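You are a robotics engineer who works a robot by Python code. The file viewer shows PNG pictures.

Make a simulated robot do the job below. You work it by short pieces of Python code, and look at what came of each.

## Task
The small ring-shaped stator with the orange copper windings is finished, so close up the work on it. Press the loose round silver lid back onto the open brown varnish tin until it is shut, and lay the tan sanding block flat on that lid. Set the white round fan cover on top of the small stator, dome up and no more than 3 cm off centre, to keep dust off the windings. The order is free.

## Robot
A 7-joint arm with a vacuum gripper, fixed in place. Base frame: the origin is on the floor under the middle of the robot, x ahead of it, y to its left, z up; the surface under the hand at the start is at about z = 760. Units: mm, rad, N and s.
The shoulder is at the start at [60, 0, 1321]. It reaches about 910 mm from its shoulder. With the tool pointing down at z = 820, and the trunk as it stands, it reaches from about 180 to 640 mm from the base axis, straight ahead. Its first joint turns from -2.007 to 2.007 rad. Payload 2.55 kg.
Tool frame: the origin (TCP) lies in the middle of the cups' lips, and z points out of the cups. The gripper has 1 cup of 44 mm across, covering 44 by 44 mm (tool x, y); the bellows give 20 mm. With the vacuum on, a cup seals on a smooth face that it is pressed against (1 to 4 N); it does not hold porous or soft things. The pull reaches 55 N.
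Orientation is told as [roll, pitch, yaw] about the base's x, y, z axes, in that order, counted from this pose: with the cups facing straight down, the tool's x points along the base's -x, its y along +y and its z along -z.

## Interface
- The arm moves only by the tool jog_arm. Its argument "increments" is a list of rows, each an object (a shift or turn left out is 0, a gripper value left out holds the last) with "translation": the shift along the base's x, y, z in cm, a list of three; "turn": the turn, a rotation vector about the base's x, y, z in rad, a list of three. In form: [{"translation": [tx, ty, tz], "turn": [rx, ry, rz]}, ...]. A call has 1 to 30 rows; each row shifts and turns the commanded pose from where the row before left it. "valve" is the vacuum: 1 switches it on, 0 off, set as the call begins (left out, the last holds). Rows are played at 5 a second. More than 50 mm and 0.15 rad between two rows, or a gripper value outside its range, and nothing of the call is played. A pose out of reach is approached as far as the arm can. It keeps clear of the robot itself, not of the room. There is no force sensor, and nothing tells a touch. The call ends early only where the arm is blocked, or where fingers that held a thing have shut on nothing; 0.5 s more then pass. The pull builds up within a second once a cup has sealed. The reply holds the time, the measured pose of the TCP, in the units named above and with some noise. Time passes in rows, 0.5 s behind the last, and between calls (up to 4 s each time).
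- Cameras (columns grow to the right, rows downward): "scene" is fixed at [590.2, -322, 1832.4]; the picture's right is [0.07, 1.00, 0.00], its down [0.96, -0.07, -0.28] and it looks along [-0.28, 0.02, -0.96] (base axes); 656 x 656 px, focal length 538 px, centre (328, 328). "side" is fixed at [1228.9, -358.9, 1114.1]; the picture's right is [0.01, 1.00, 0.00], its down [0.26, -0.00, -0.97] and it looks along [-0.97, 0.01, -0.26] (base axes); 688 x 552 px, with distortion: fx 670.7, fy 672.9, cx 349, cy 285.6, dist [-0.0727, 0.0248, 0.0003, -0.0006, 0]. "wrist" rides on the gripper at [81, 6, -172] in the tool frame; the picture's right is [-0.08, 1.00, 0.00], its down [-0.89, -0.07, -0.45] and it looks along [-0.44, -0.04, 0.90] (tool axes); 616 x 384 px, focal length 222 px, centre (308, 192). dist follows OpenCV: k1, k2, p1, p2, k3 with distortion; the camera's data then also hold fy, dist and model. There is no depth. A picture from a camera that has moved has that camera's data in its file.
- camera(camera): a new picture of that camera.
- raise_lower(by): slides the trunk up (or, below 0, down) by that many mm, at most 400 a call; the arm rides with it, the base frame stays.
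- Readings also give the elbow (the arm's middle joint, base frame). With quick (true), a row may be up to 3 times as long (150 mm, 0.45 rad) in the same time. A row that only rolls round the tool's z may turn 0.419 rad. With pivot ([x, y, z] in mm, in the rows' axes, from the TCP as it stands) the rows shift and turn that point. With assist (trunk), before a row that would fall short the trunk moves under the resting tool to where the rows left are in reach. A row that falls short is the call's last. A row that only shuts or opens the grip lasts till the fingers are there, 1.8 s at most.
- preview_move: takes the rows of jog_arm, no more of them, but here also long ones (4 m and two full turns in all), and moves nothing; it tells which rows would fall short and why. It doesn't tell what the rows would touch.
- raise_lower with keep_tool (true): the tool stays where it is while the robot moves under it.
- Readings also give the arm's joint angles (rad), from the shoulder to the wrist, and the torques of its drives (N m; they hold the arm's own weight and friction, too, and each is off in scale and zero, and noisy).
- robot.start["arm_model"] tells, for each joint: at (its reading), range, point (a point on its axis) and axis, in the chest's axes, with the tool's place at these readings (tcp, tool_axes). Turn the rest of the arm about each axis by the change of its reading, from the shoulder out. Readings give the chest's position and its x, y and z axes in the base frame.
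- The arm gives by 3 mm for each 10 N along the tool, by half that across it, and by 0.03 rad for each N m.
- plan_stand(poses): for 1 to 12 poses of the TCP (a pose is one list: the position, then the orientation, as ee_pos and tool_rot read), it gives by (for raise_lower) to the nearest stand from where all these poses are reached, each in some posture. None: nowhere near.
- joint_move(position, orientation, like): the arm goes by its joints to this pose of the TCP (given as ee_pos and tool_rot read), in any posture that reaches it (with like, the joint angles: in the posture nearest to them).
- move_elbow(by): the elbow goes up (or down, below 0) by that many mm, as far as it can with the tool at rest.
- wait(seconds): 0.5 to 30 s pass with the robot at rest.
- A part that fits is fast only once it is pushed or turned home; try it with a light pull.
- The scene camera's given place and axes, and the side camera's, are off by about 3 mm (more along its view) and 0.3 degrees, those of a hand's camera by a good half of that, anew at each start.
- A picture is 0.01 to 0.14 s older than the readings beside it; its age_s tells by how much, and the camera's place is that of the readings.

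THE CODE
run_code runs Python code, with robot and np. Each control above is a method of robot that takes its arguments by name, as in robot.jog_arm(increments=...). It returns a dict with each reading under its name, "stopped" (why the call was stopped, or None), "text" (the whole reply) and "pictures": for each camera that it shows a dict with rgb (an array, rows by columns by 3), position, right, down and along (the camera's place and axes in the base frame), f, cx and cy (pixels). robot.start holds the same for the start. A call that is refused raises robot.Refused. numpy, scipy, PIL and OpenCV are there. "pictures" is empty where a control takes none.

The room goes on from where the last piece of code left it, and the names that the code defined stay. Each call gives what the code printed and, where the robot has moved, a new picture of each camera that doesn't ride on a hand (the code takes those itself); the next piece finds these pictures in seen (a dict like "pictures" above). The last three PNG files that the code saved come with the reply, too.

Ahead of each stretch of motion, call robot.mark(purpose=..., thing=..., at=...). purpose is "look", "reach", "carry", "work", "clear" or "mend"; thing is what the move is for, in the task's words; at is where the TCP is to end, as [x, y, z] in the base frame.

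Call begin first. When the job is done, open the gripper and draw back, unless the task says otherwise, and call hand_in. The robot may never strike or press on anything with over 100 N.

Request:
begin()

```text
The code runs in /workdir/runs/start0.
clock: 0.0
ee_pos: [99.8, -383.6, 1037.6]
tool_rot: [0.0, 0.001, 0.0]
joint angles: [1.464, 0.41, 0.284, 1.895, 0.0, 0.552, -1.464]
joint torques: [-0.25, -11.38, -8.78, -5.26, 0.13, -0.11, -0.06]
elbow: [78.3, -191.3, 1564.0]
trunk travel left (down, up): [-873.0, 117.0]
chest position: [-0.5, 0.5, 1320.9]
chest axes: [[1.0, -0.0004, 0.0005], [0.0004, 1.0, 0.0005], [-0.0005, -0.0005, 1.0]]
at 0 s; pictures: scene, side
```

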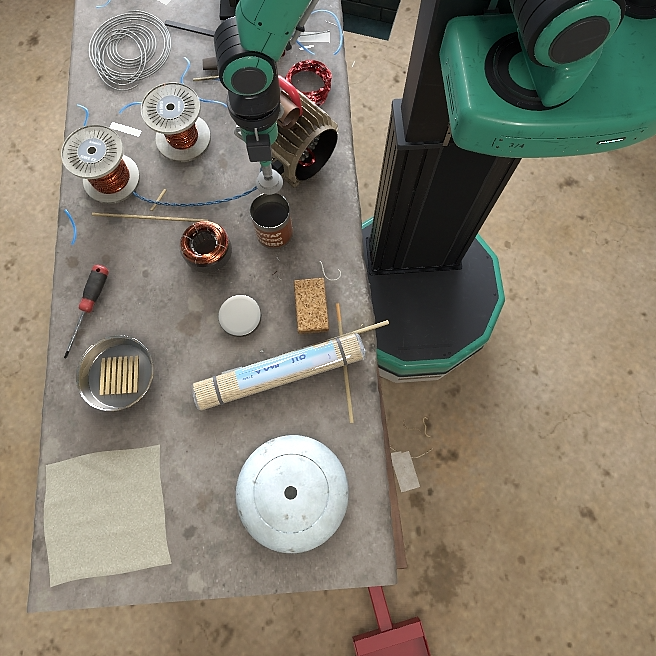

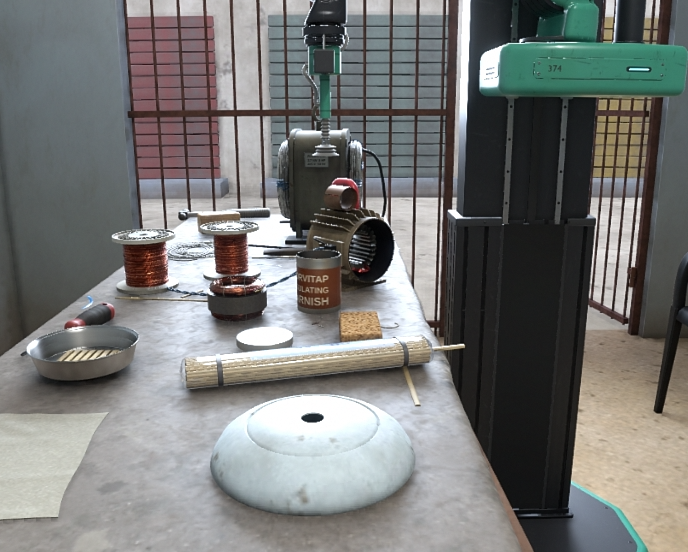

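```python
import numpy as np, cv2
from PIL import Image
print(robot.start.keys())
print(robot.start['arm_model'])
P=robot.start['pictures']
for k,v in P.items():
    print(k,{a:b for a,b in v.items() if a!='rgb'})
w=robot.camera(camera='wrist')
print(w['text'])
W0=w['pictures']['wrist']
print({a:b for a,b in W0.items() if a!='rgb'})
def crop(p,box,s,name):
    im=Image.fromarray(p['rgb'] if isinstance(p,dict) else p).crop(box)
    im=im.resize((int(im.width*s),int(im.height*s)),Image.BICUBIC); im.save(name)
crop(P['scene'],(160,170,360,370),5,'a.png')
crop(P['side'],(190,230,430,390),5,'b.png')
crop(W0,(0,0,616,384),2,'c.png')
```

```text
dict_keys(['stopped', 'text', 'clock', 'ee_pos', 'tool_rot', 'joint angles', 'joint torques', 'elbow', 'trunk travel left (down, up)', 'chest position', 'chest axes', 'pictures', 'arm_model'])
{'at': [1.46503, 0.4098, 0.28431, 1.89595, -0.00017, 0.55152, -1.46451], 'range': [[-1.95477, 1.95477], [-0.31416, 2.70526], [-0.45379, 1.65806], [0.03491, 2.56563], [-2.86234, 2.86234], [-2.00713, 0.95993], [-3.00197, 3.00197]], 'point': [[60.7, 0.6, -99.8], [60.7, 0.7, 0.2], [67.4, -61.4, 144.1], [80.9, -188.5, 241.9], [89.7, -271.5, 174.4], [101.5, -383.7, -8.7], [101.5, -383.7, -78.7]], 'axis': [[-0.0005, -0.0005, -1.0], [0.9944, 0.1056, -0.0006], [0.9944, 0.1056, -0.0006], [0.9944, 0.1056, -0.0006], [0.0549, -0.5214, -0.8515], [0.9944, 0.1057, -0.0007], [-0.0006, -0.0005, -1.0]], 'slides': [False, False, False, False, False, False, False], 'tcp': [101.3, -383.8, -281.7], 'tool_axes': [[-1.0, 0.0004, 0.0006], [0.0004, 1.0, -0.0005], [-0.0006, -0.0005, -1.0]]}
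scene {'position': array([ 590.2, -322. , 1832.4]), 'right': array([0.0745, 0.9972, 0.    ]), 'down': array([ 0.9566, -0.0714, -0.2827]), 'along': array([-0.2819,  0.0211, -0.9592]), 'f': 538.1, 'cx': 328.0, 'cy': 328.0, 'age_s': 0.109}
wrist {'position': array([  19.7, -379.5, 1211.1]), 'right': array([8.000e-02, 9.968e-01, 6.000e-04]), 'down': array([ 0.8925, -0.0719,  0.4453]), 'along': array([ 0.4439, -0.0351, -0.8954]), 'f': 222.2, 'cx': 308.0, 'cy': 192.0, 'age_s': 0.091}
side {'position': array([1228.9, -358.9, 1114.1]), 'right': array([0.0117, 0.9999, 0.    ]), 'down': array([ 0.2552, -0.003 , -0.9669]), 'along': array([-0.9668,  0.0113, -0.2553]), 'f': 670.7, 'cx': 349.0, 'cy': 285.6, 'fy': 672.9, 'dist': array([-0.0727,  0.0248,  0.0003, -0.0006,  0.    ]), 'model': 'radial', 'age_s': 0.111}
taken
{'position': array([  19.7, -379.5, 1211.1]), 'right': array([8.000e-02, 9.968e-01, 6.000e-04]), 'down': array([ 0.8925, -0.0719,  0.4453]), 'along': array([ 0.4439, -0.0351, -0.8954]), 'f': 222.2, 'cx': 308.0, 'cy': 192.0, 'age_s': 0.091}
at 0 s; pictures: a.png, b.png, c.png
```

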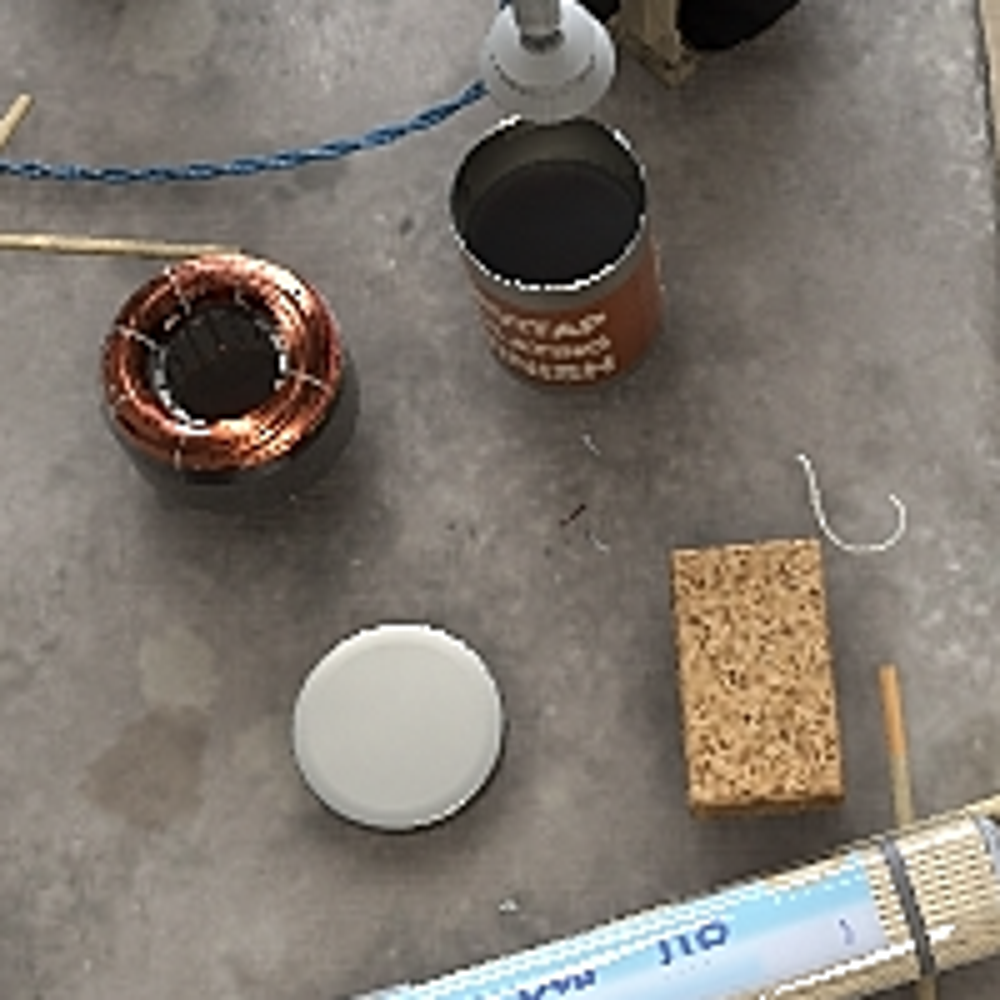

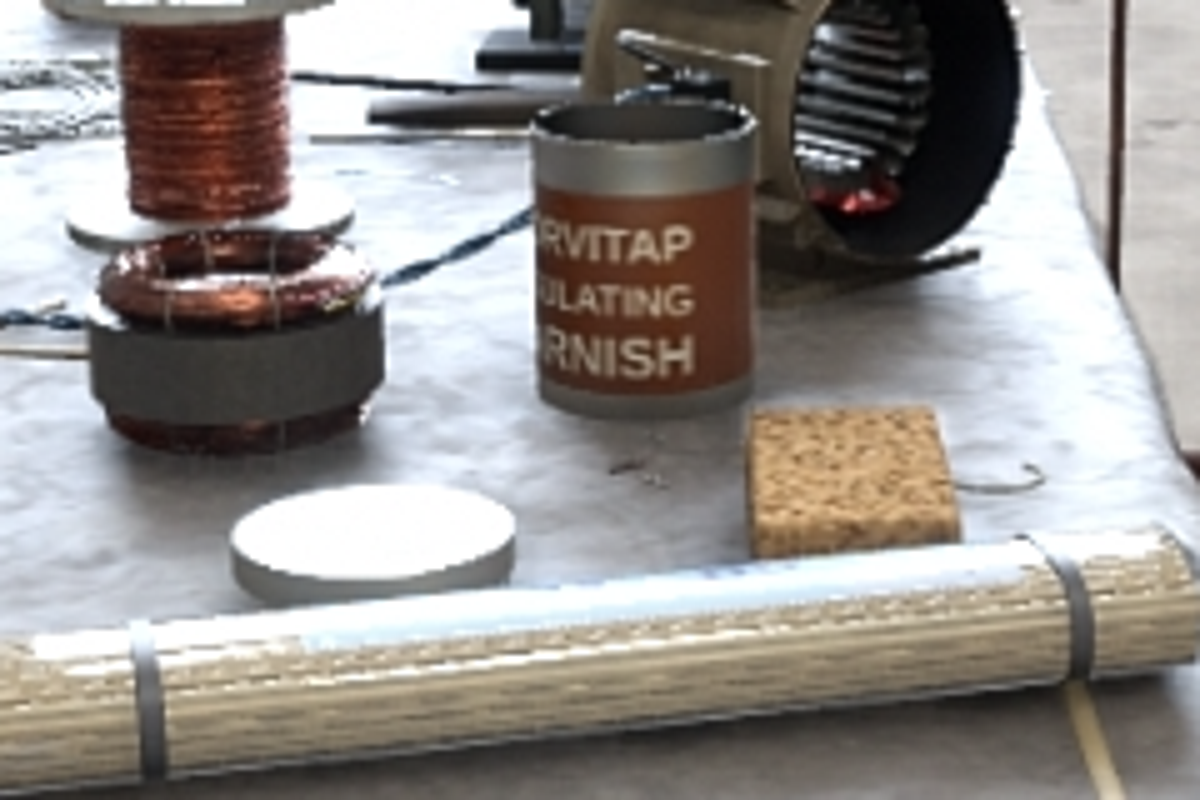

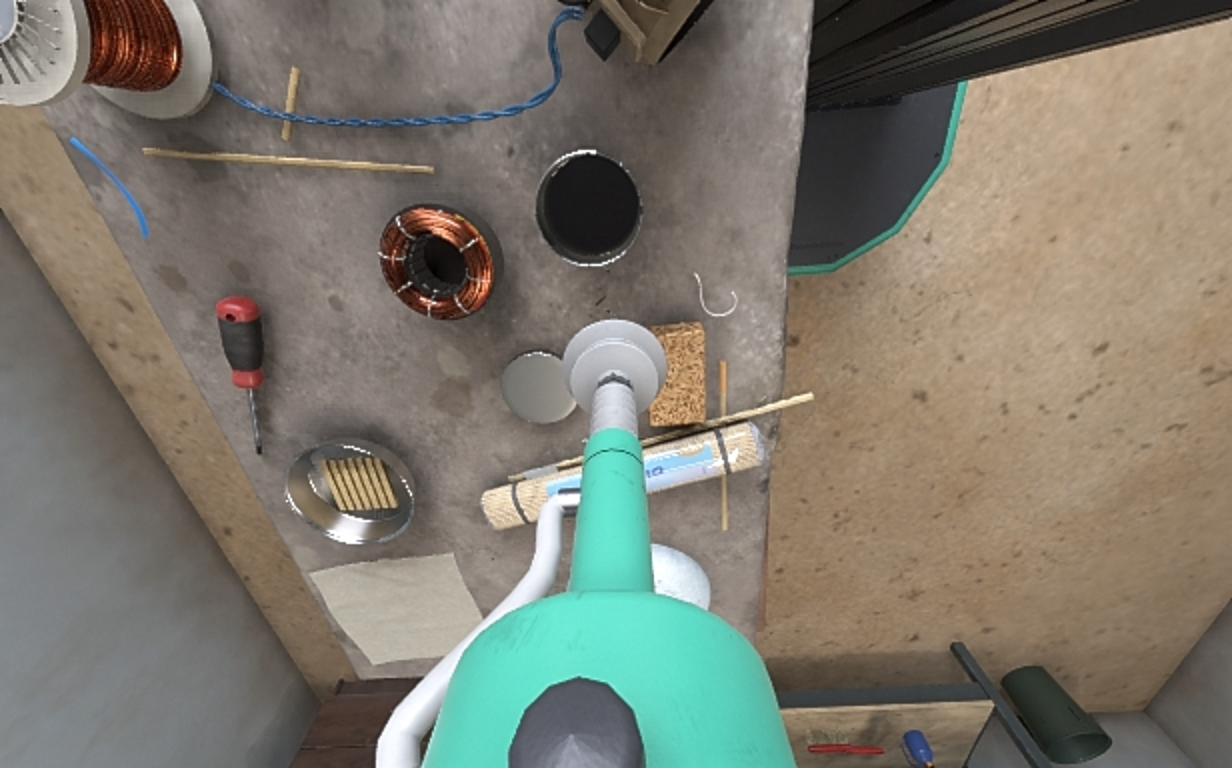

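```python
def axes(p):
    R=np.array([p['right'],p['down'],p['along']],float)
    U,S,Vt=np.linalg.svd(R); return U@Vt
def proj(p,X):
    X=np.atleast_2d(np.array(X,float)); c=(X-p['position'])@axes(p).T
    x=c[:,0]/c[:,2]; y=c[:,1]/c[:,2]
    if 'dist' in p:
        k1,k2,p1,p2,k3=p['dist']; r2=x*x+y*y; q=1+k1*r2+k2*r2**2+k3*r2**3
        x,y=x*q+2*p1*x*y+p2*(r2+2*x*x), y*q+p1*(r2+2*y*y)+2*p2*x*y
    return np.c_[p['cx']+p['f']*x, p['cy']+p.get('fy',p['f'])*y]
def ray(p,u,v):
    if 'dist' in p:
        K=np.array([[p['f'],0,p['cx']],[0,p['fy'],p['cy']],[0,0,1]])
        x,y=cv2.undistortPoints(np.array([[[u,v]]],float),K,np.array(p['dist']))[0,0]
    else: x,y=(u-p['cx'])/p['f'],(v-p['cy'])/p['f']
    d=np.array([x,y,1])@axes(p); return d/np.linalg.norm(d)
def onz(p,u,v,z):
    d=ray(p,u,v); return p['position']+d*(z-p['position'][2])/d[2]
def tri(obs):
    A=np.zeros((3,3));b=np.zeros(3)
    for p,u,v in obs:
        d=ray(p,u,v);M=np.eye(3)-np.outer(d,d);A+=M;b+=M@p['position']
    X=np.linalg.solve(A,b)
    return X.round(1),[ (proj(p,X)[0]-[u,v]).round(1) for p,u,v in obs]
S=P['scene'];D=P['side']
print('tin',tri([(S,160+549/5,170+200/5),(D,190+643/5,230+122/5),(W0,589/2,208/2)]))
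print('lid',tri([(S,160+398/5,170+726/5),(D,190+373/5,230+531/5),(W0,540/2,387/2)]))
print('stator',tri([(S,160+221/5,170+360/5),(D,190+237/5,230+268/5),(W0,436/2,264/2)]))
print('cover',tri([(S,291,492.5),(D,312.5,417.5)]))
print('block',tri([(S,160+820/5,170+539/5),(D,190+933/5,230+406/5),(W0,704/2,326/2)]))
print('cup',tri([(S,160+549/5,170+60/5),(D,325.5,155)]))
crop(P['scene'],(220,420,365,565),7,'a.png')
crop(P['side'],(195,380,435,530),5,'b.png')
crop(W0,(170,60,390,230),6,'c.png')
```

```text
tin (array([  48.1, -400.1,  860.1]), [array([-0.5, -0.2]), array([-0.2,  0.1]), array([1. , 0.2])])
lid (array([ 235.8, -479.9,  770.3]), [array([-0.3, -0.5]), array([-0.5,  0.3]), array([0.6, 0.2])])
stator (array([  86.7, -541.8,  816.3]), [array([-0.4, -0.5]), array([0.1, 0.3]), array([0.5, 0.4])])
cover (array([ 595.5, -389.6,  806.6]), [array([ 0.2, -0. ]), array([-0.4, -0. ])])
block (array([ 172.9, -301.3,  790.1]), [array([-1. , -0.8]), array([-0.1,  1. ]), array([1.2, 0.7])])
cup (array([  96.4, -383.7, 1039.4]), [array([-0.7,  0. ]), array([0.7, 0. ])])
at 0 s; pictures: a.png, b.png, c.png
```

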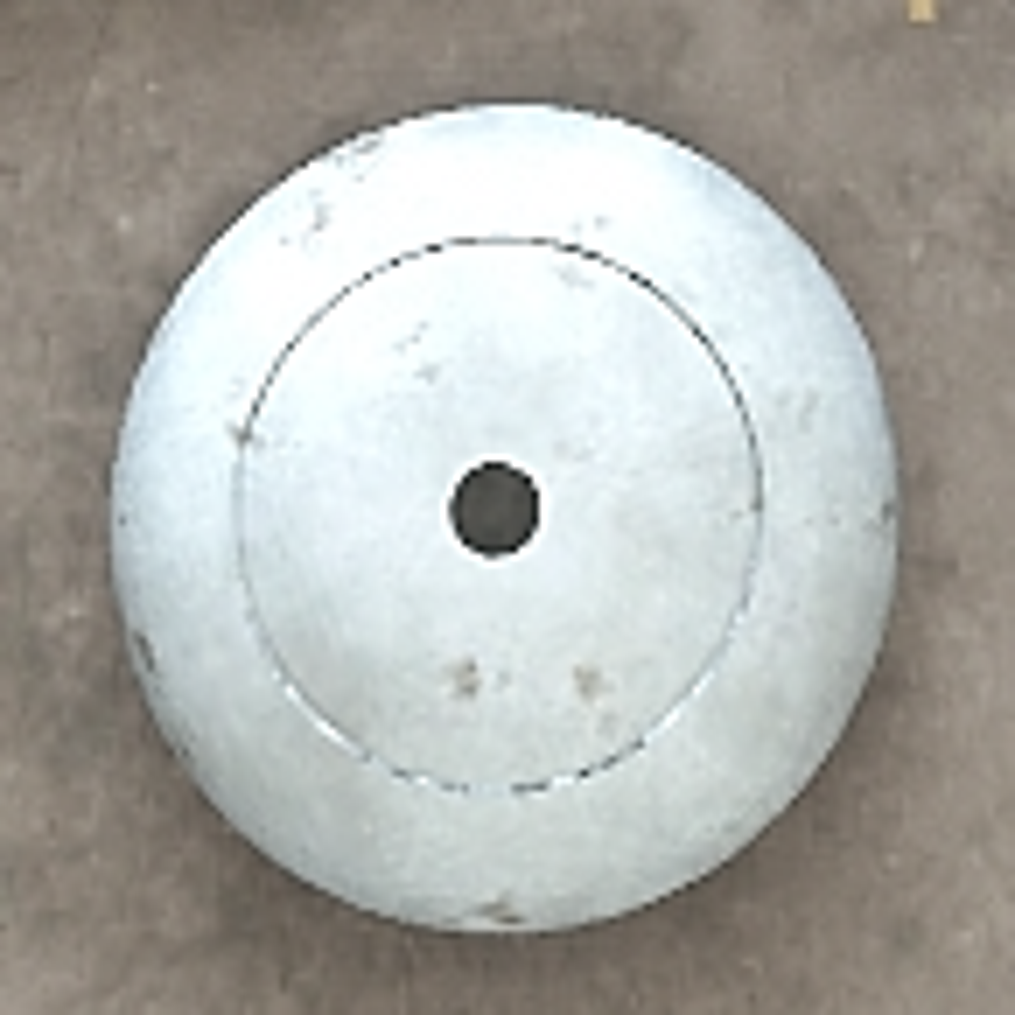

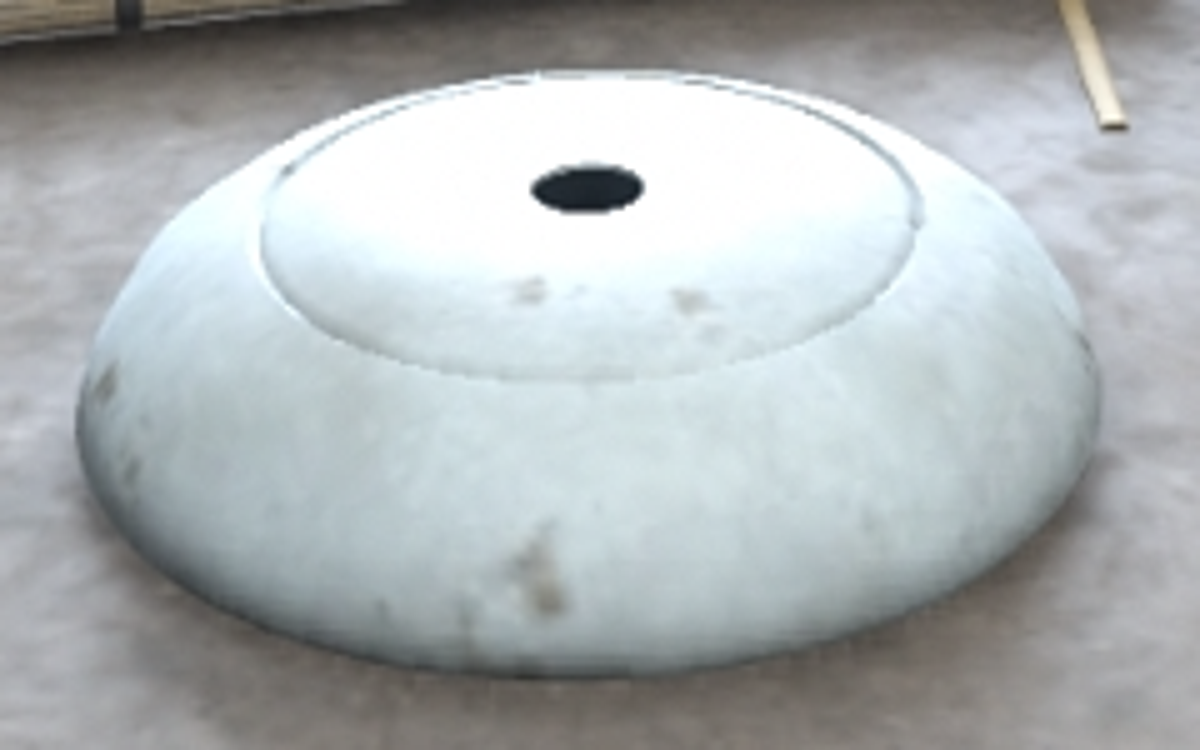

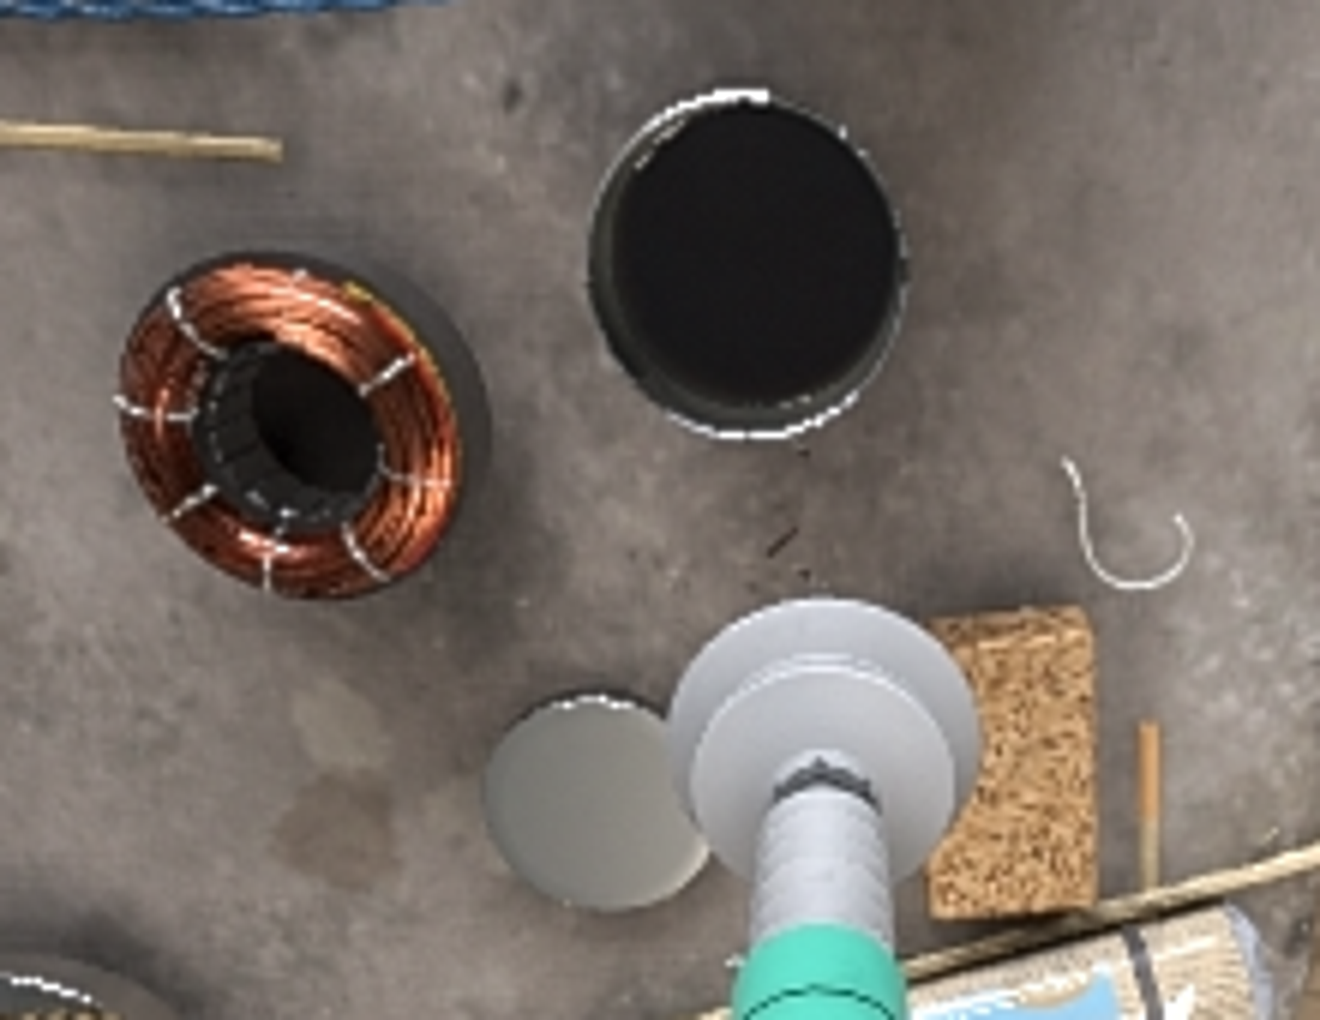

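```python
from scipy.optimize import least_squares
from scipy.ndimage import map_coordinates, gaussian_filter
def avg(cam,n=5):
    L=[robot.camera(camera=cam)['pictures'][cam] for i in range(n)]
    p=dict(L[0]); p['flt']=np.mean([l['rgb'].astype(float) for l in L],0); p['rgb']=p['flt'].round().astype(np.uint8)
    for k in ['position','right','down','along']: p[k]=np.mean([l[k] for l in L],0)
    return p
S=avg('scene');D=avg('side');W0=avg('wrist')
r=robot.camera(camera='wrist'); print({k:v for k,v in r.items() if k!='pictures'})
print(W0['position'])
def circ(c,r,a0=0,a1=360,n=120):
    t=np.radians(np.linspace(a0,a1,n)); return np.c_[c[0]+r*np.cos(t),c[1]+r*np.sin(t),np.full(n,c[2])]
def show(p,box,s,name,curves=(),pts=()):
    im=np.array(Image.fromarray(p['rgb']).crop(box).resize((int((box[2]-box[0])*s),int((box[3]-box[1])*s)),Image.BICUBIC))
    for C in curves:
        for q in (proj(p,C)-box[:2])*s: cv2.circle(im,(int(round(q[0]-.5)),int(round(q[1]-.5))),1,(255,0,0),-1)
    for Q in pts:
        for q in (np.array(Q)-box[:2])*s: cv2.circle(im,(int(round(q[0]-.5)),int(round(q[1]-.5))),2,(0,255,0),-1)
    Image.fromarray(im).save(name)
def dist2curve(uv,C):
    A=C[:-1];B=C[1:];d=B-A
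    t=np.clip(((uv[:,None]-A)*d).sum(2)/(d*d).sum(1),0,1)
    e=uv[:,None]-(A+t[...,None]*d); n=np.linalg.norm(e,axis=2); i=n.argmin(1); k=np.arange(len(uv))
    return (e[k,i,0]*d[i,1]-e[k,i,1]*d[i,0])/np.linalg.norm(d[i],axis=1)
def fitc(obs,x0):
    f=lambda x: np.concatenate([dist2curve(np.array(uv),proj(p,circ(x[:3],x[3],n=240))) for p,uv in obs])
    s=least_squares(f,x0,loss='soft_l1',f_scale=0.4); return s.x.round(2),np.sqrt(np.mean(s.fun**2)).round(2)
sc=lambda L:np.array(L)/7+[220,420]; sd=lambda L:np.array(L)/5+[195,380]
print('groove',fitc([(S,sc([(500,239),(762,505),(520,791),(238,510),(650,286),(320,312),(680,712),(360,755)])),(D,sd([(262,235),(921,215),(590,381),(600,78),(400,358),(800,342),(400,105),(800,115)]))],[595,-390,797,70]))
print('hole',fitc([(S,sc([(495,461),(541,509),(495,557),(449,509)])),(D,sd([(531,189),(644,187),(588,163),(588,213)]))],[595,-390,806,12]))
print('rim',fitc([(S,sc([(510,101),(899,520),(505,934),(110,520)])),(D,sd([(76,430),(1102,400),(590,680),(300,640),(900,622)]))],[595,-390,765,108]))
print('spots',tri([(S,*sc([465,679])),(D,*sd([530,291]))]),tri([(S,*sc([588,682])),(D,*sd([689,300]))]),tri([(S,*sc([503,912])),(D,*sd([543,590]))]),tri([(S,*sc([604,722])),(D,*sd([708,333]))]))
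print('table',tri([(S,352,422.5),(D,*sd([1114,126]))]), tri([(S,160+573/5,170+515/5),(D,190+627/5,230+467/5),(W0,170+782/6,60+542/6)]))
crop(S,(240,180,300,255),14,'a.png')
crop(D,(225,240,395,360),8,'b.png')
crop(W0,(260,68,330,140),14,'c.png')
```

```text
{'stopped': None, 'text': 'taken', 'taken': ''}
[  19.7 -379.5 1211.1]
groove (array([ 596.16, -389.29,  800.69,   68.87]), np.float64(0.71))
hole (array([ 595.79, -389.39,  806.73,   11.76]), np.float64(0.35))
rim (array([ 594.96, -389.04,  761.21,  107.2 ]), np.float64(0.61))
spots (array([ 637.1, -399.7,  804.9]), [array([ 0.5, -0.1]), array([-1. , -0.1])]) (array([ 640.2, -368.4,  804.4]), [array([ 0.4, -0. ]), array([-0.7, -0. ])]) (array([ 696.4, -394.8,  776.2]), [array([ 0.7, -0.1]), array([-1.3, -0.1])]) (array([ 650.3, -364.8,  802.7]), [array([ 0.5, -0. ]), array([-0.9, -0. ])])
table (array([ 473. , -265.6,  762.8]), [array([0.1, 0. ]), array([-0.1,  0. ])]) (array([ 145.1, -403.9,  762.2]), [array([-0.3,  0.1]), array([-0.4, -0.1]), array([ 0.6, -0.1])])
at 0 s; pictures: a.png, b.png, c.png
```

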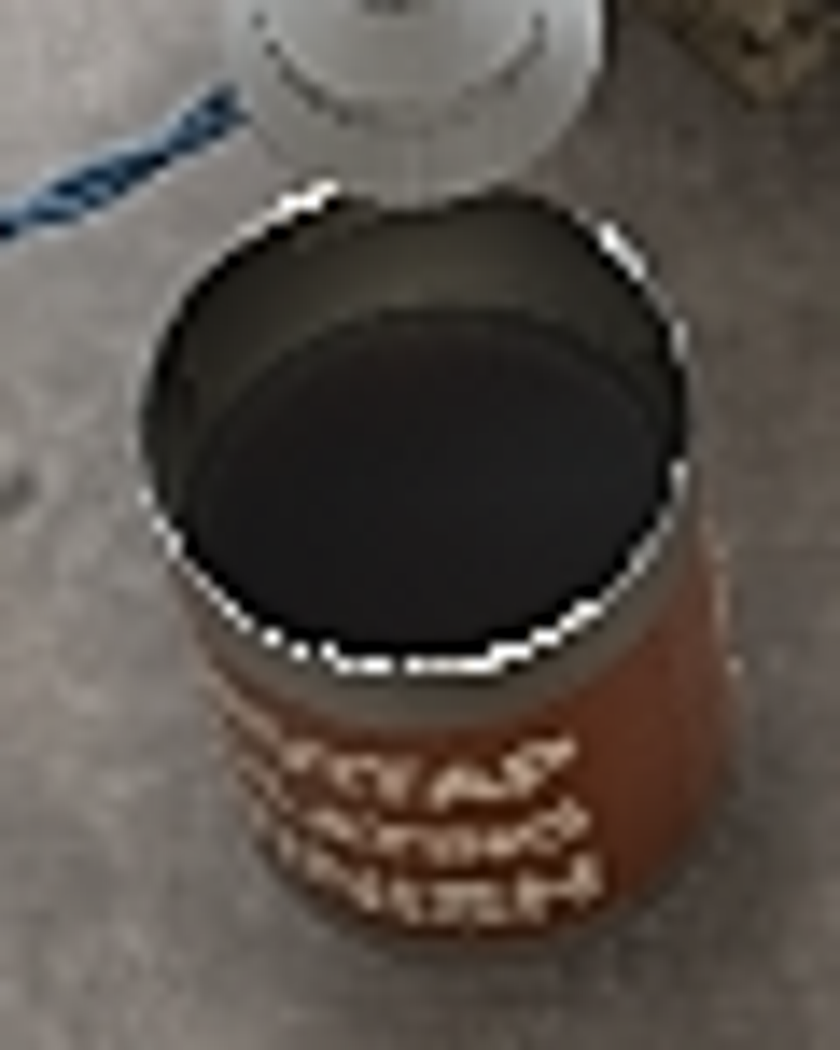

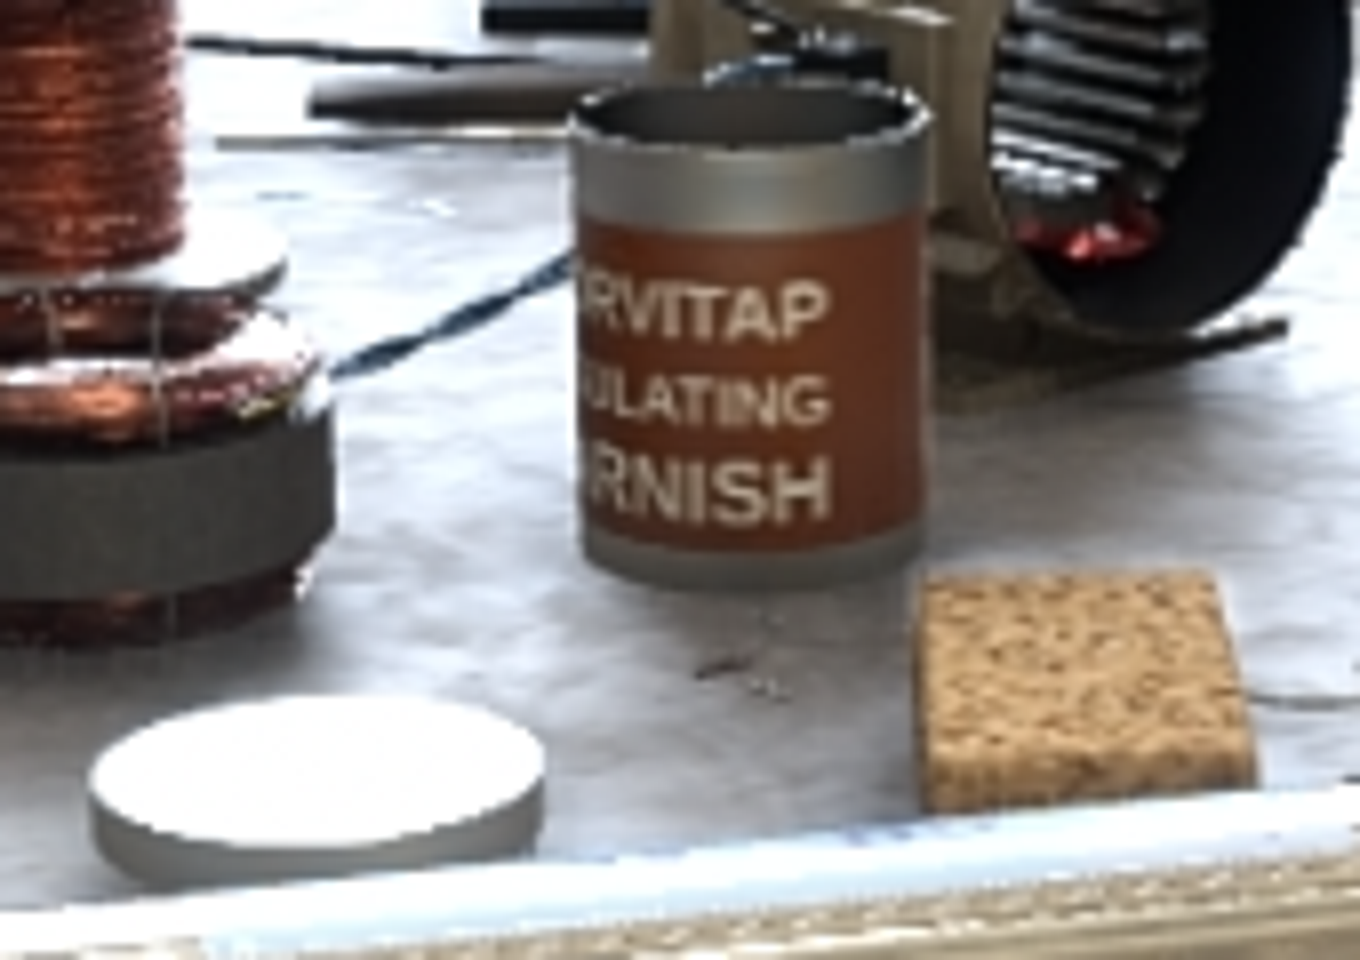

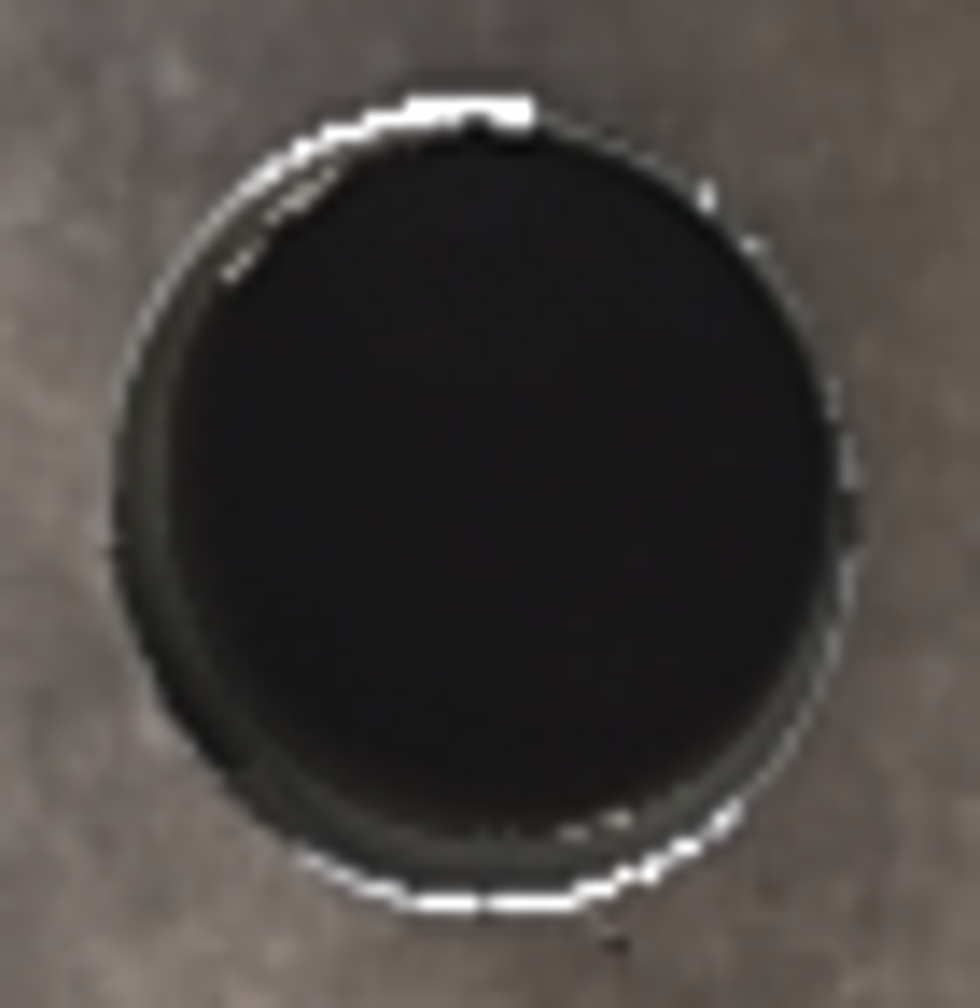

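```python
tinS=np.array([(138,420),(697,420),(415,672),(305,190),(630,240),(160,540),(580,625),(230,620),(200,268)])/14+[240,180]
tinD=np.array([(570,118),(932,116),(750,151),(750,79),(650,146),(850,144)])/8+[225,240]
tinW=np.array([(470,98),(108,500),(862,520),(490,912),(730,828),(300,862),(170,275),(712,188),(250,182),(835,390),(180,748)])/14+[260,68]
print('tin',fitc([(S,tinS),(D,tinD),(W0,tinW)],[48,-400,860,40]))
print('tin SD',fitc([(S,tinS),(D,tinD)],[48,-400,860,40]))
lidS=np.array([(293,728),(504,724),(400,624),(398,829)])/5+[160,170]
lidD=np.array([(88,778),(546,764),(320,696),(310,847)])/8+[225,240]
print('lid SD',fitc([(S,lidS),(D,lidD)],[236,-480,770,42]))
s5=lambda u,v:(160+u/5,170+v/5); d8=lambda u,v:(225+u/8,240+v/8)
B=[tri([(S,*s5(*a)),(D,*d8(*b))]) for a,b in [((671,551),(918,572)),((821,539),(1214,567)),((843,793),(1256,757)),((690,803),(925,765))]]
print(B, np.mean([b[0] for b in B],0))
show(W0,(270,150,345,225),12,'a.png',[circ([99.8,-383.6,1037.6],22)])
show(S,(170,210,245,285),12,'b.png',[circ([87,-541.8,810],48),circ([87,-541.8,802],51)])
show(D,(300,120,350,170),16,'c.png',[circ([99.8,-383.6,1037.6],22)])
print(robot.plan_stand(poses=[[236,-480,765,0,0,0],[48,-400,845,0,0,0],[225,-335,785,0,0,0],[90,-555,830,0,0,0],[48,-400,930,0,0,0]]))
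print(robot.plan_stand(poses=[[562,-368,795,0,0,0],[562,-368,920,0,0,0]]))
print(robot.plan_stand(poses=[[562,-368,795,-0.05,-0.08,0],[562,-368,920,-0.05,-0.08,0]]))
```

```text
tin (array([  50.01, -400.75,  861.44,   39.98]), np.float64(0.63))
tin SD (array([  48.94, -399.01,  861.12,   40.65]), np.float64(0.21))
lid SD (array([ 236.99, -478.8 ,  771.47,   44.31]), np.float64(0.19))
[(array([ 176.6, -361.5,  792.5]), [array([-0.1,  0. ]), array([0.2, 0. ])]), (array([ 176.1, -300. ,  793.2]), [array([-0.5,  0. ]), array([0.6, 0. ])]), (array([ 285.1, -298.4,  789.7]), [array([-0.2,  0. ]), array([0.3, 0. ])]), (array([ 284.2, -360.1,  788.1]), [array([-0.1,  0. ]), array([0.1, 0. ])])] [ 230.5   -330.     790.875]
{'stopped': None, 'text': 'by: -200.0', 'by': -200.0, 'pictures': {}}
{'stopped': None, 'text': 'by: None', 'by': None, 'pictures': {}}
{'stopped': None, 'text': 'by: None', 'by': None, 'pictures': {}}
at 0 s; pictures: scene, side, a.png, b.png, c.png
```

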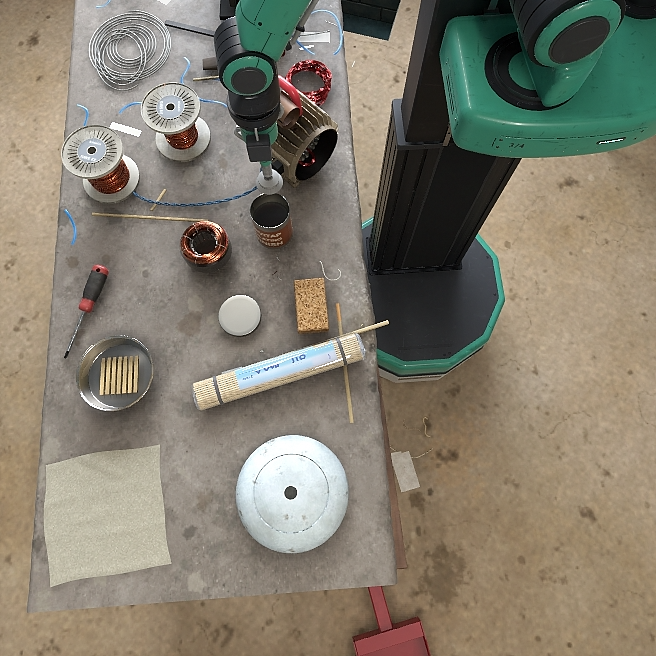

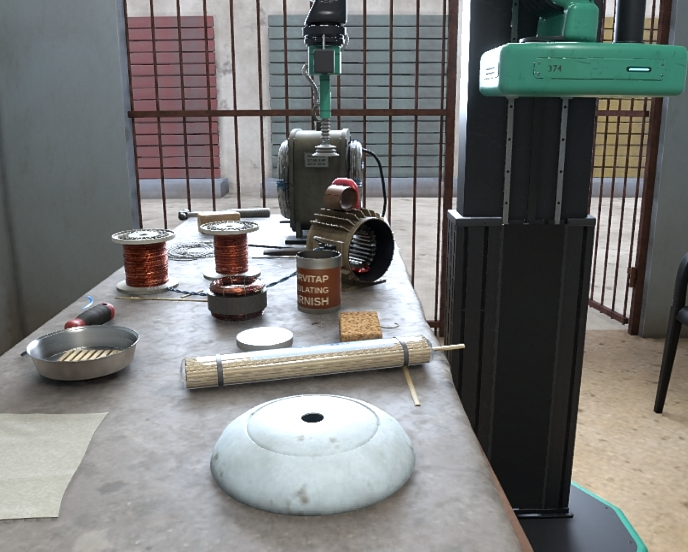

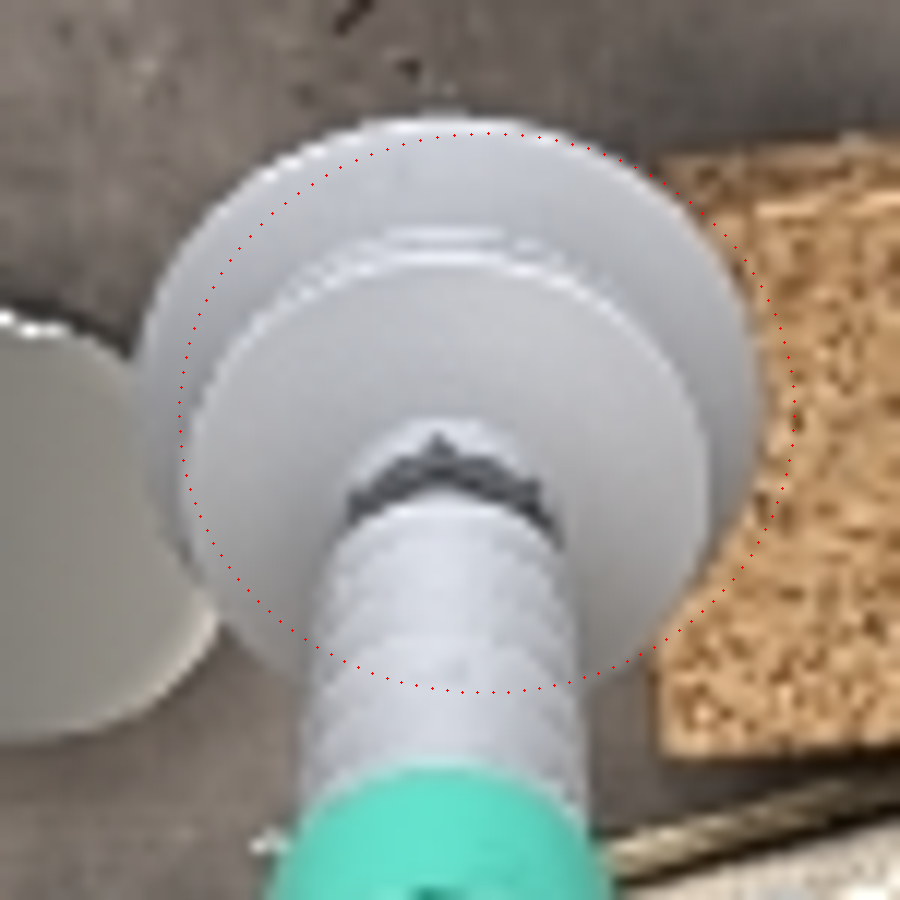

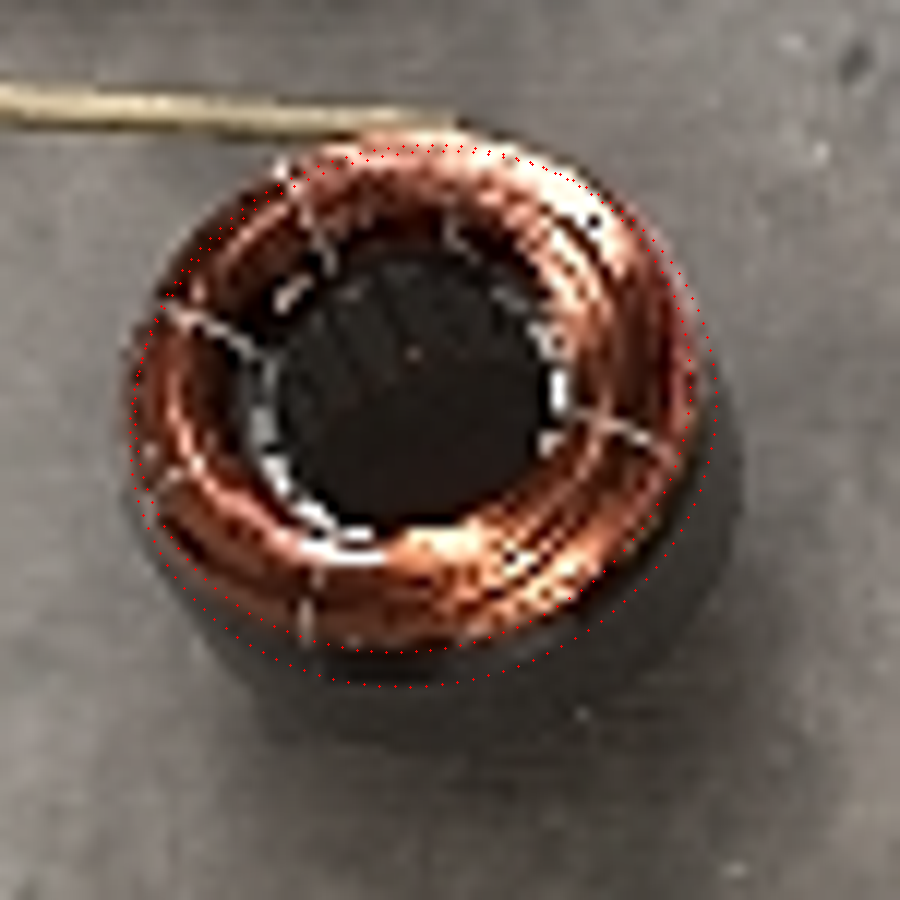

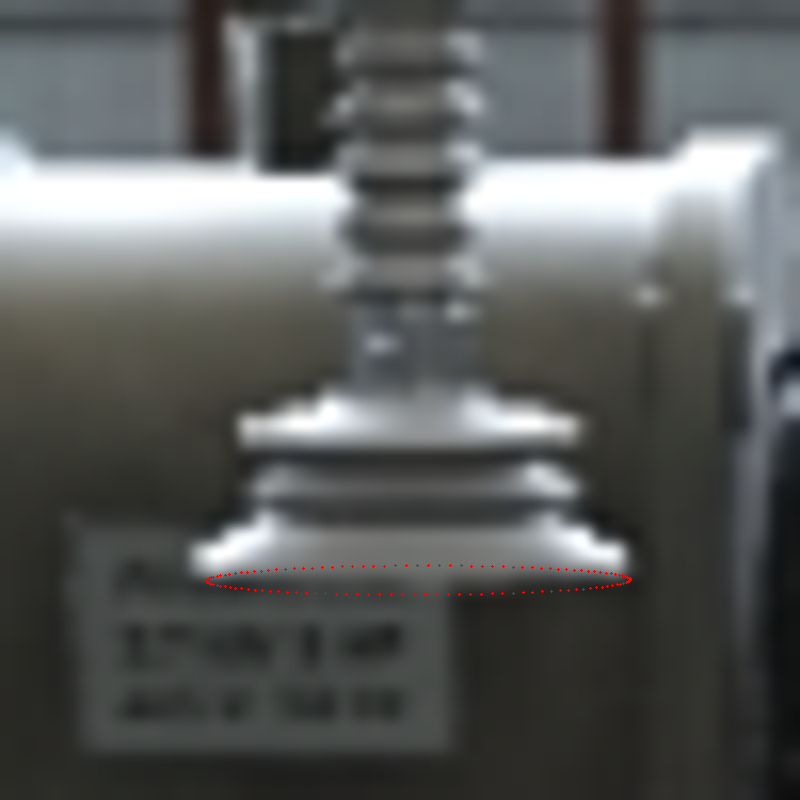

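```python
from scipy.spatial.transform import Rotation as Rot, Slerp
cov=np.array([596,-389.3]); u=cov-[60,0]; print(np.linalg.norm(u)); u/=np.linalg.norm(u)
def tiltR(th,u,yaw=0): return Rot.from_rotvec(th*np.array([u[1],-u[0],0]))*Rot.from_euler('z',yaw)
print(tiltR(.1,u).apply([0,0,-1]))
for rr in (40,44):
  for th in (0.08,0.1,0.12,0.14,0.17):
    e=tiltR(th,u).as_euler('xyz').tolist(); g=(cov-rr*u).tolist()
    print(rr,th,robot.plan_stand(poses=[g+[798]+e])['by'],robot.plan_stand(poses=[g+[795]+e,g+[835]+e])['by'])
for ps in ([[236,-480,760,0,0,0]],[[48,-400,835,0,0,0]],[[230,-330,780,0,0,0]],[[90,-515,815,-.1,0,0]],[[90,-515,930,-.1,0,0]]):
    print(ps,robot.plan_stand(poses=ps)['by'])
print(robot.preview_move(increments=[{'translation':[13.7,-9.5,-27.5]}])['text'])
```

```text
662.4579156444581
[ 0.08077602 -0.0586681  -0.99500417]
40 0.08 -200.0 None
40 0.1 -200.0 None
40 0.12 -200.0 -200.0
40 0.14 -200.0 -200.0
40 0.17 -200.0 -200.0
44 0.08 -200.0 None
44 0.1 -200.0 -200.0
44 0.12 -200.0 -200.0
44 0.14 -200.0 -200.0
44 0.17 -200.0 -200.0
[[236, -480, 760, 0, 0, 0]] -300.0
[[48, -400, 835, 0, 0, 0]] 0.0
[[230, -330, 780, 0, 0, 0]] 0.0
[[90, -515, 815, -0.1, 0, 0]] -100.0
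[[90, -515, 930, -0.1, 0, 0]] 0.0
every row is in reach
at 0 s; pictures: scene, side
```

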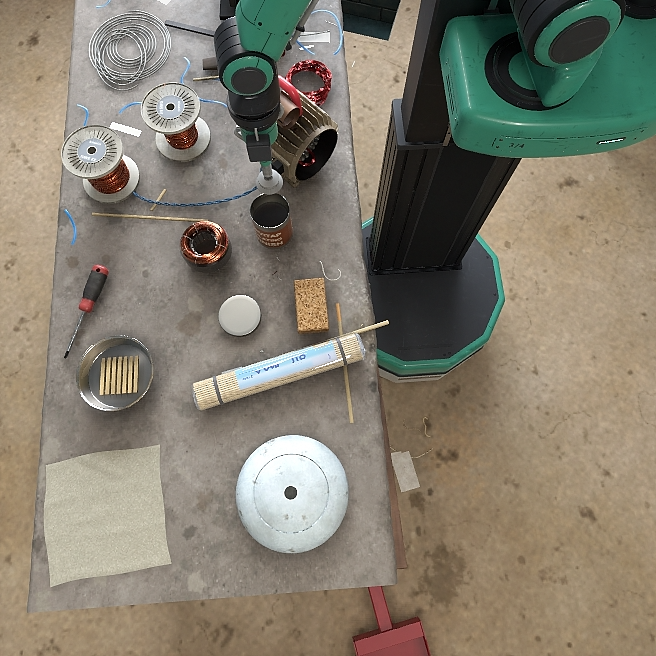

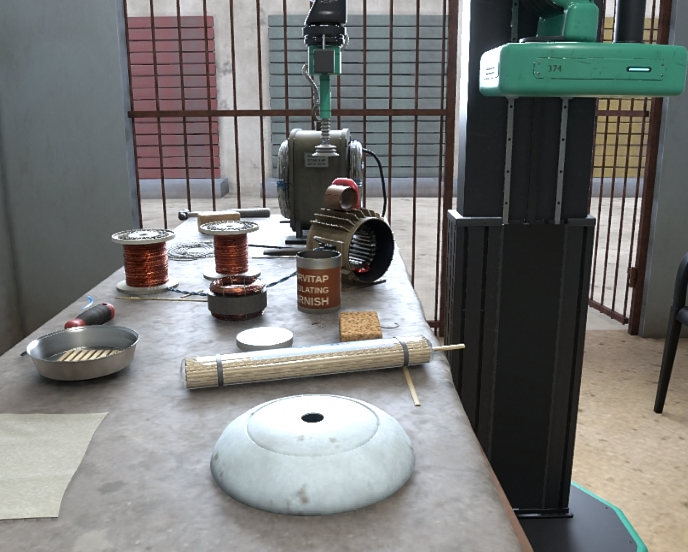

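```python
cmd_p=np.array(robot.start['ee_pos'],float); cmd_R=Rot.identity(); last=robot.start; LOG=[]
def plan(wps,R1=None,step=38,blend=30,nmin=2,rspan=(0,1)):
    pts=[cmd_p.copy()]+[np.array(w,float) for w in wps]; dense=[pts[0]]
    for i in range(1,len(pts)-1):
        a,b,c=pts[i-1:i+2]; la,lc=np.linalg.norm(a-b),np.linalg.norm(c-b)
        A=b+(a-b)/la*min(blend,la*.5); C=b+(c-b)/lc*min(blend,lc*.5)
        for t in np.linspace(0,1,15): dense.append((1-t)**2*A+2*t*(1-t)*b+t*t*C)
    dense.append(pts[-1]); dense=np.array(dense)
    s=np.r_[0,np.cumsum(np.linalg.norm(np.diff(dense,axis=0),axis=1))]; L=s[-1]
    R1=cmd_R if R1 is None else R1; rv=(R1*cmd_R.inv()).as_rotvec()
    for n in range(nmin,31):
        k=np.arange(n); w=np.minimum(1,np.minimum((k+1)/2.5,(n-k)/3.0)); f=np.r_[0,np.cumsum(w)]/w.sum()
        g=np.clip((f-rspan[0])/(rspan[1]-rspan[0]),0,1)
        if np.diff(f).max()*L<=step and np.diff(g).max()*np.linalg.norm(rv)<=0.13: break
    Pn=np.array([np.interp(f*L,s,dense[:,j]) for j in range(3)]).T
    rows=[{'translation':((Pn[i+1]-Pn[i])/10).tolist(),'turn':(rv*(g[i+1]-g[i])).tolist()} for i in range(n)]
    return rows,pts[-1],R1
def go(wps,R1=None,valve=None,**kw):
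    global cmd_p,cmd_R,last
    rows,p,R=plan(wps,R1,**kw)
    t=robot.preview_move(increments=rows)['text']
    if 'every row is in reach' not in t: raise Exception(t)
    a={} if valve is None else {'valve':valve}
    last=robot.jog_arm(increments=rows,**a); cmd_p,cmd_R=p,R; LOG.append(last)
    print(len(rows),'rows; cmd',cmd_p.round(1),cmd_R.as_euler('xyz').round(3)); print(last['text']); return last
robot.mark(purpose='reach',thing='silver lid',at=[237,-479,768])
go([[237,-479,1000]])
last=robot.raise_lower(by=-180); print(last['text']); cmd_p[2]-=180
W1=avg('wrist');S1=avg('scene');D1=avg('side'); E1=last
show(W1,(158,0,458,300),4,'a.png',[circ([237,-479,771],44),circ([49,-399,861],40.5)])
```

```text
7 rows; cmd [ 237. -479. 1000.] [0. 0. 0.]
clock: 2.4
ee_pos: [239.6, -480.8, 1002.8]
tool_rot: [0.002, 0.001, 0.0]
joint angles: [1.213, 0.829, 0.175, 1.377, 0.002, 0.759, -1.213]
joint torques: [-0.5, -16.14, -10.39, -6.4, 0.11, -0.09, -0.04]
elbow: [151.7, -247.9, 1483.2]
joints allow a turn about the tool's z of: [4.189, -1.745]
trunk travel left (down, up): [-873.0, 117.0]
chest position: [0.8, -1.0, 1319.5]
chest axes: [[1.0, 0.0, -0.0001], [0.0, 1.0, 0.001], [0.0001, -0.001, 1.0]]
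clock: 5.2
ee_pos: [238.9, -479.2, 824.8]
tool_rot: [0.002, 0.001, 0.0]
joint angles: [1.213, 0.826, 0.182, 1.374, 0.0, 0.761, -1.213]
joint torques: [-0.12, -15.49, -10.0, -6.66, 0.06, -0.19, -0.03]
elbow: [149.8, -250.7, 1303.6]
trunk travel left (down, up): [-693.0, 297.0]
chest position: [0.8, -0.5, 1142.0]
chest axes: [[1.0, 0.0, 0.0], [0.0, 1.0, 0.0009], [0.0, -0.0009, 1.0]]
at 5 s; pictures: scene, side, a.png
```

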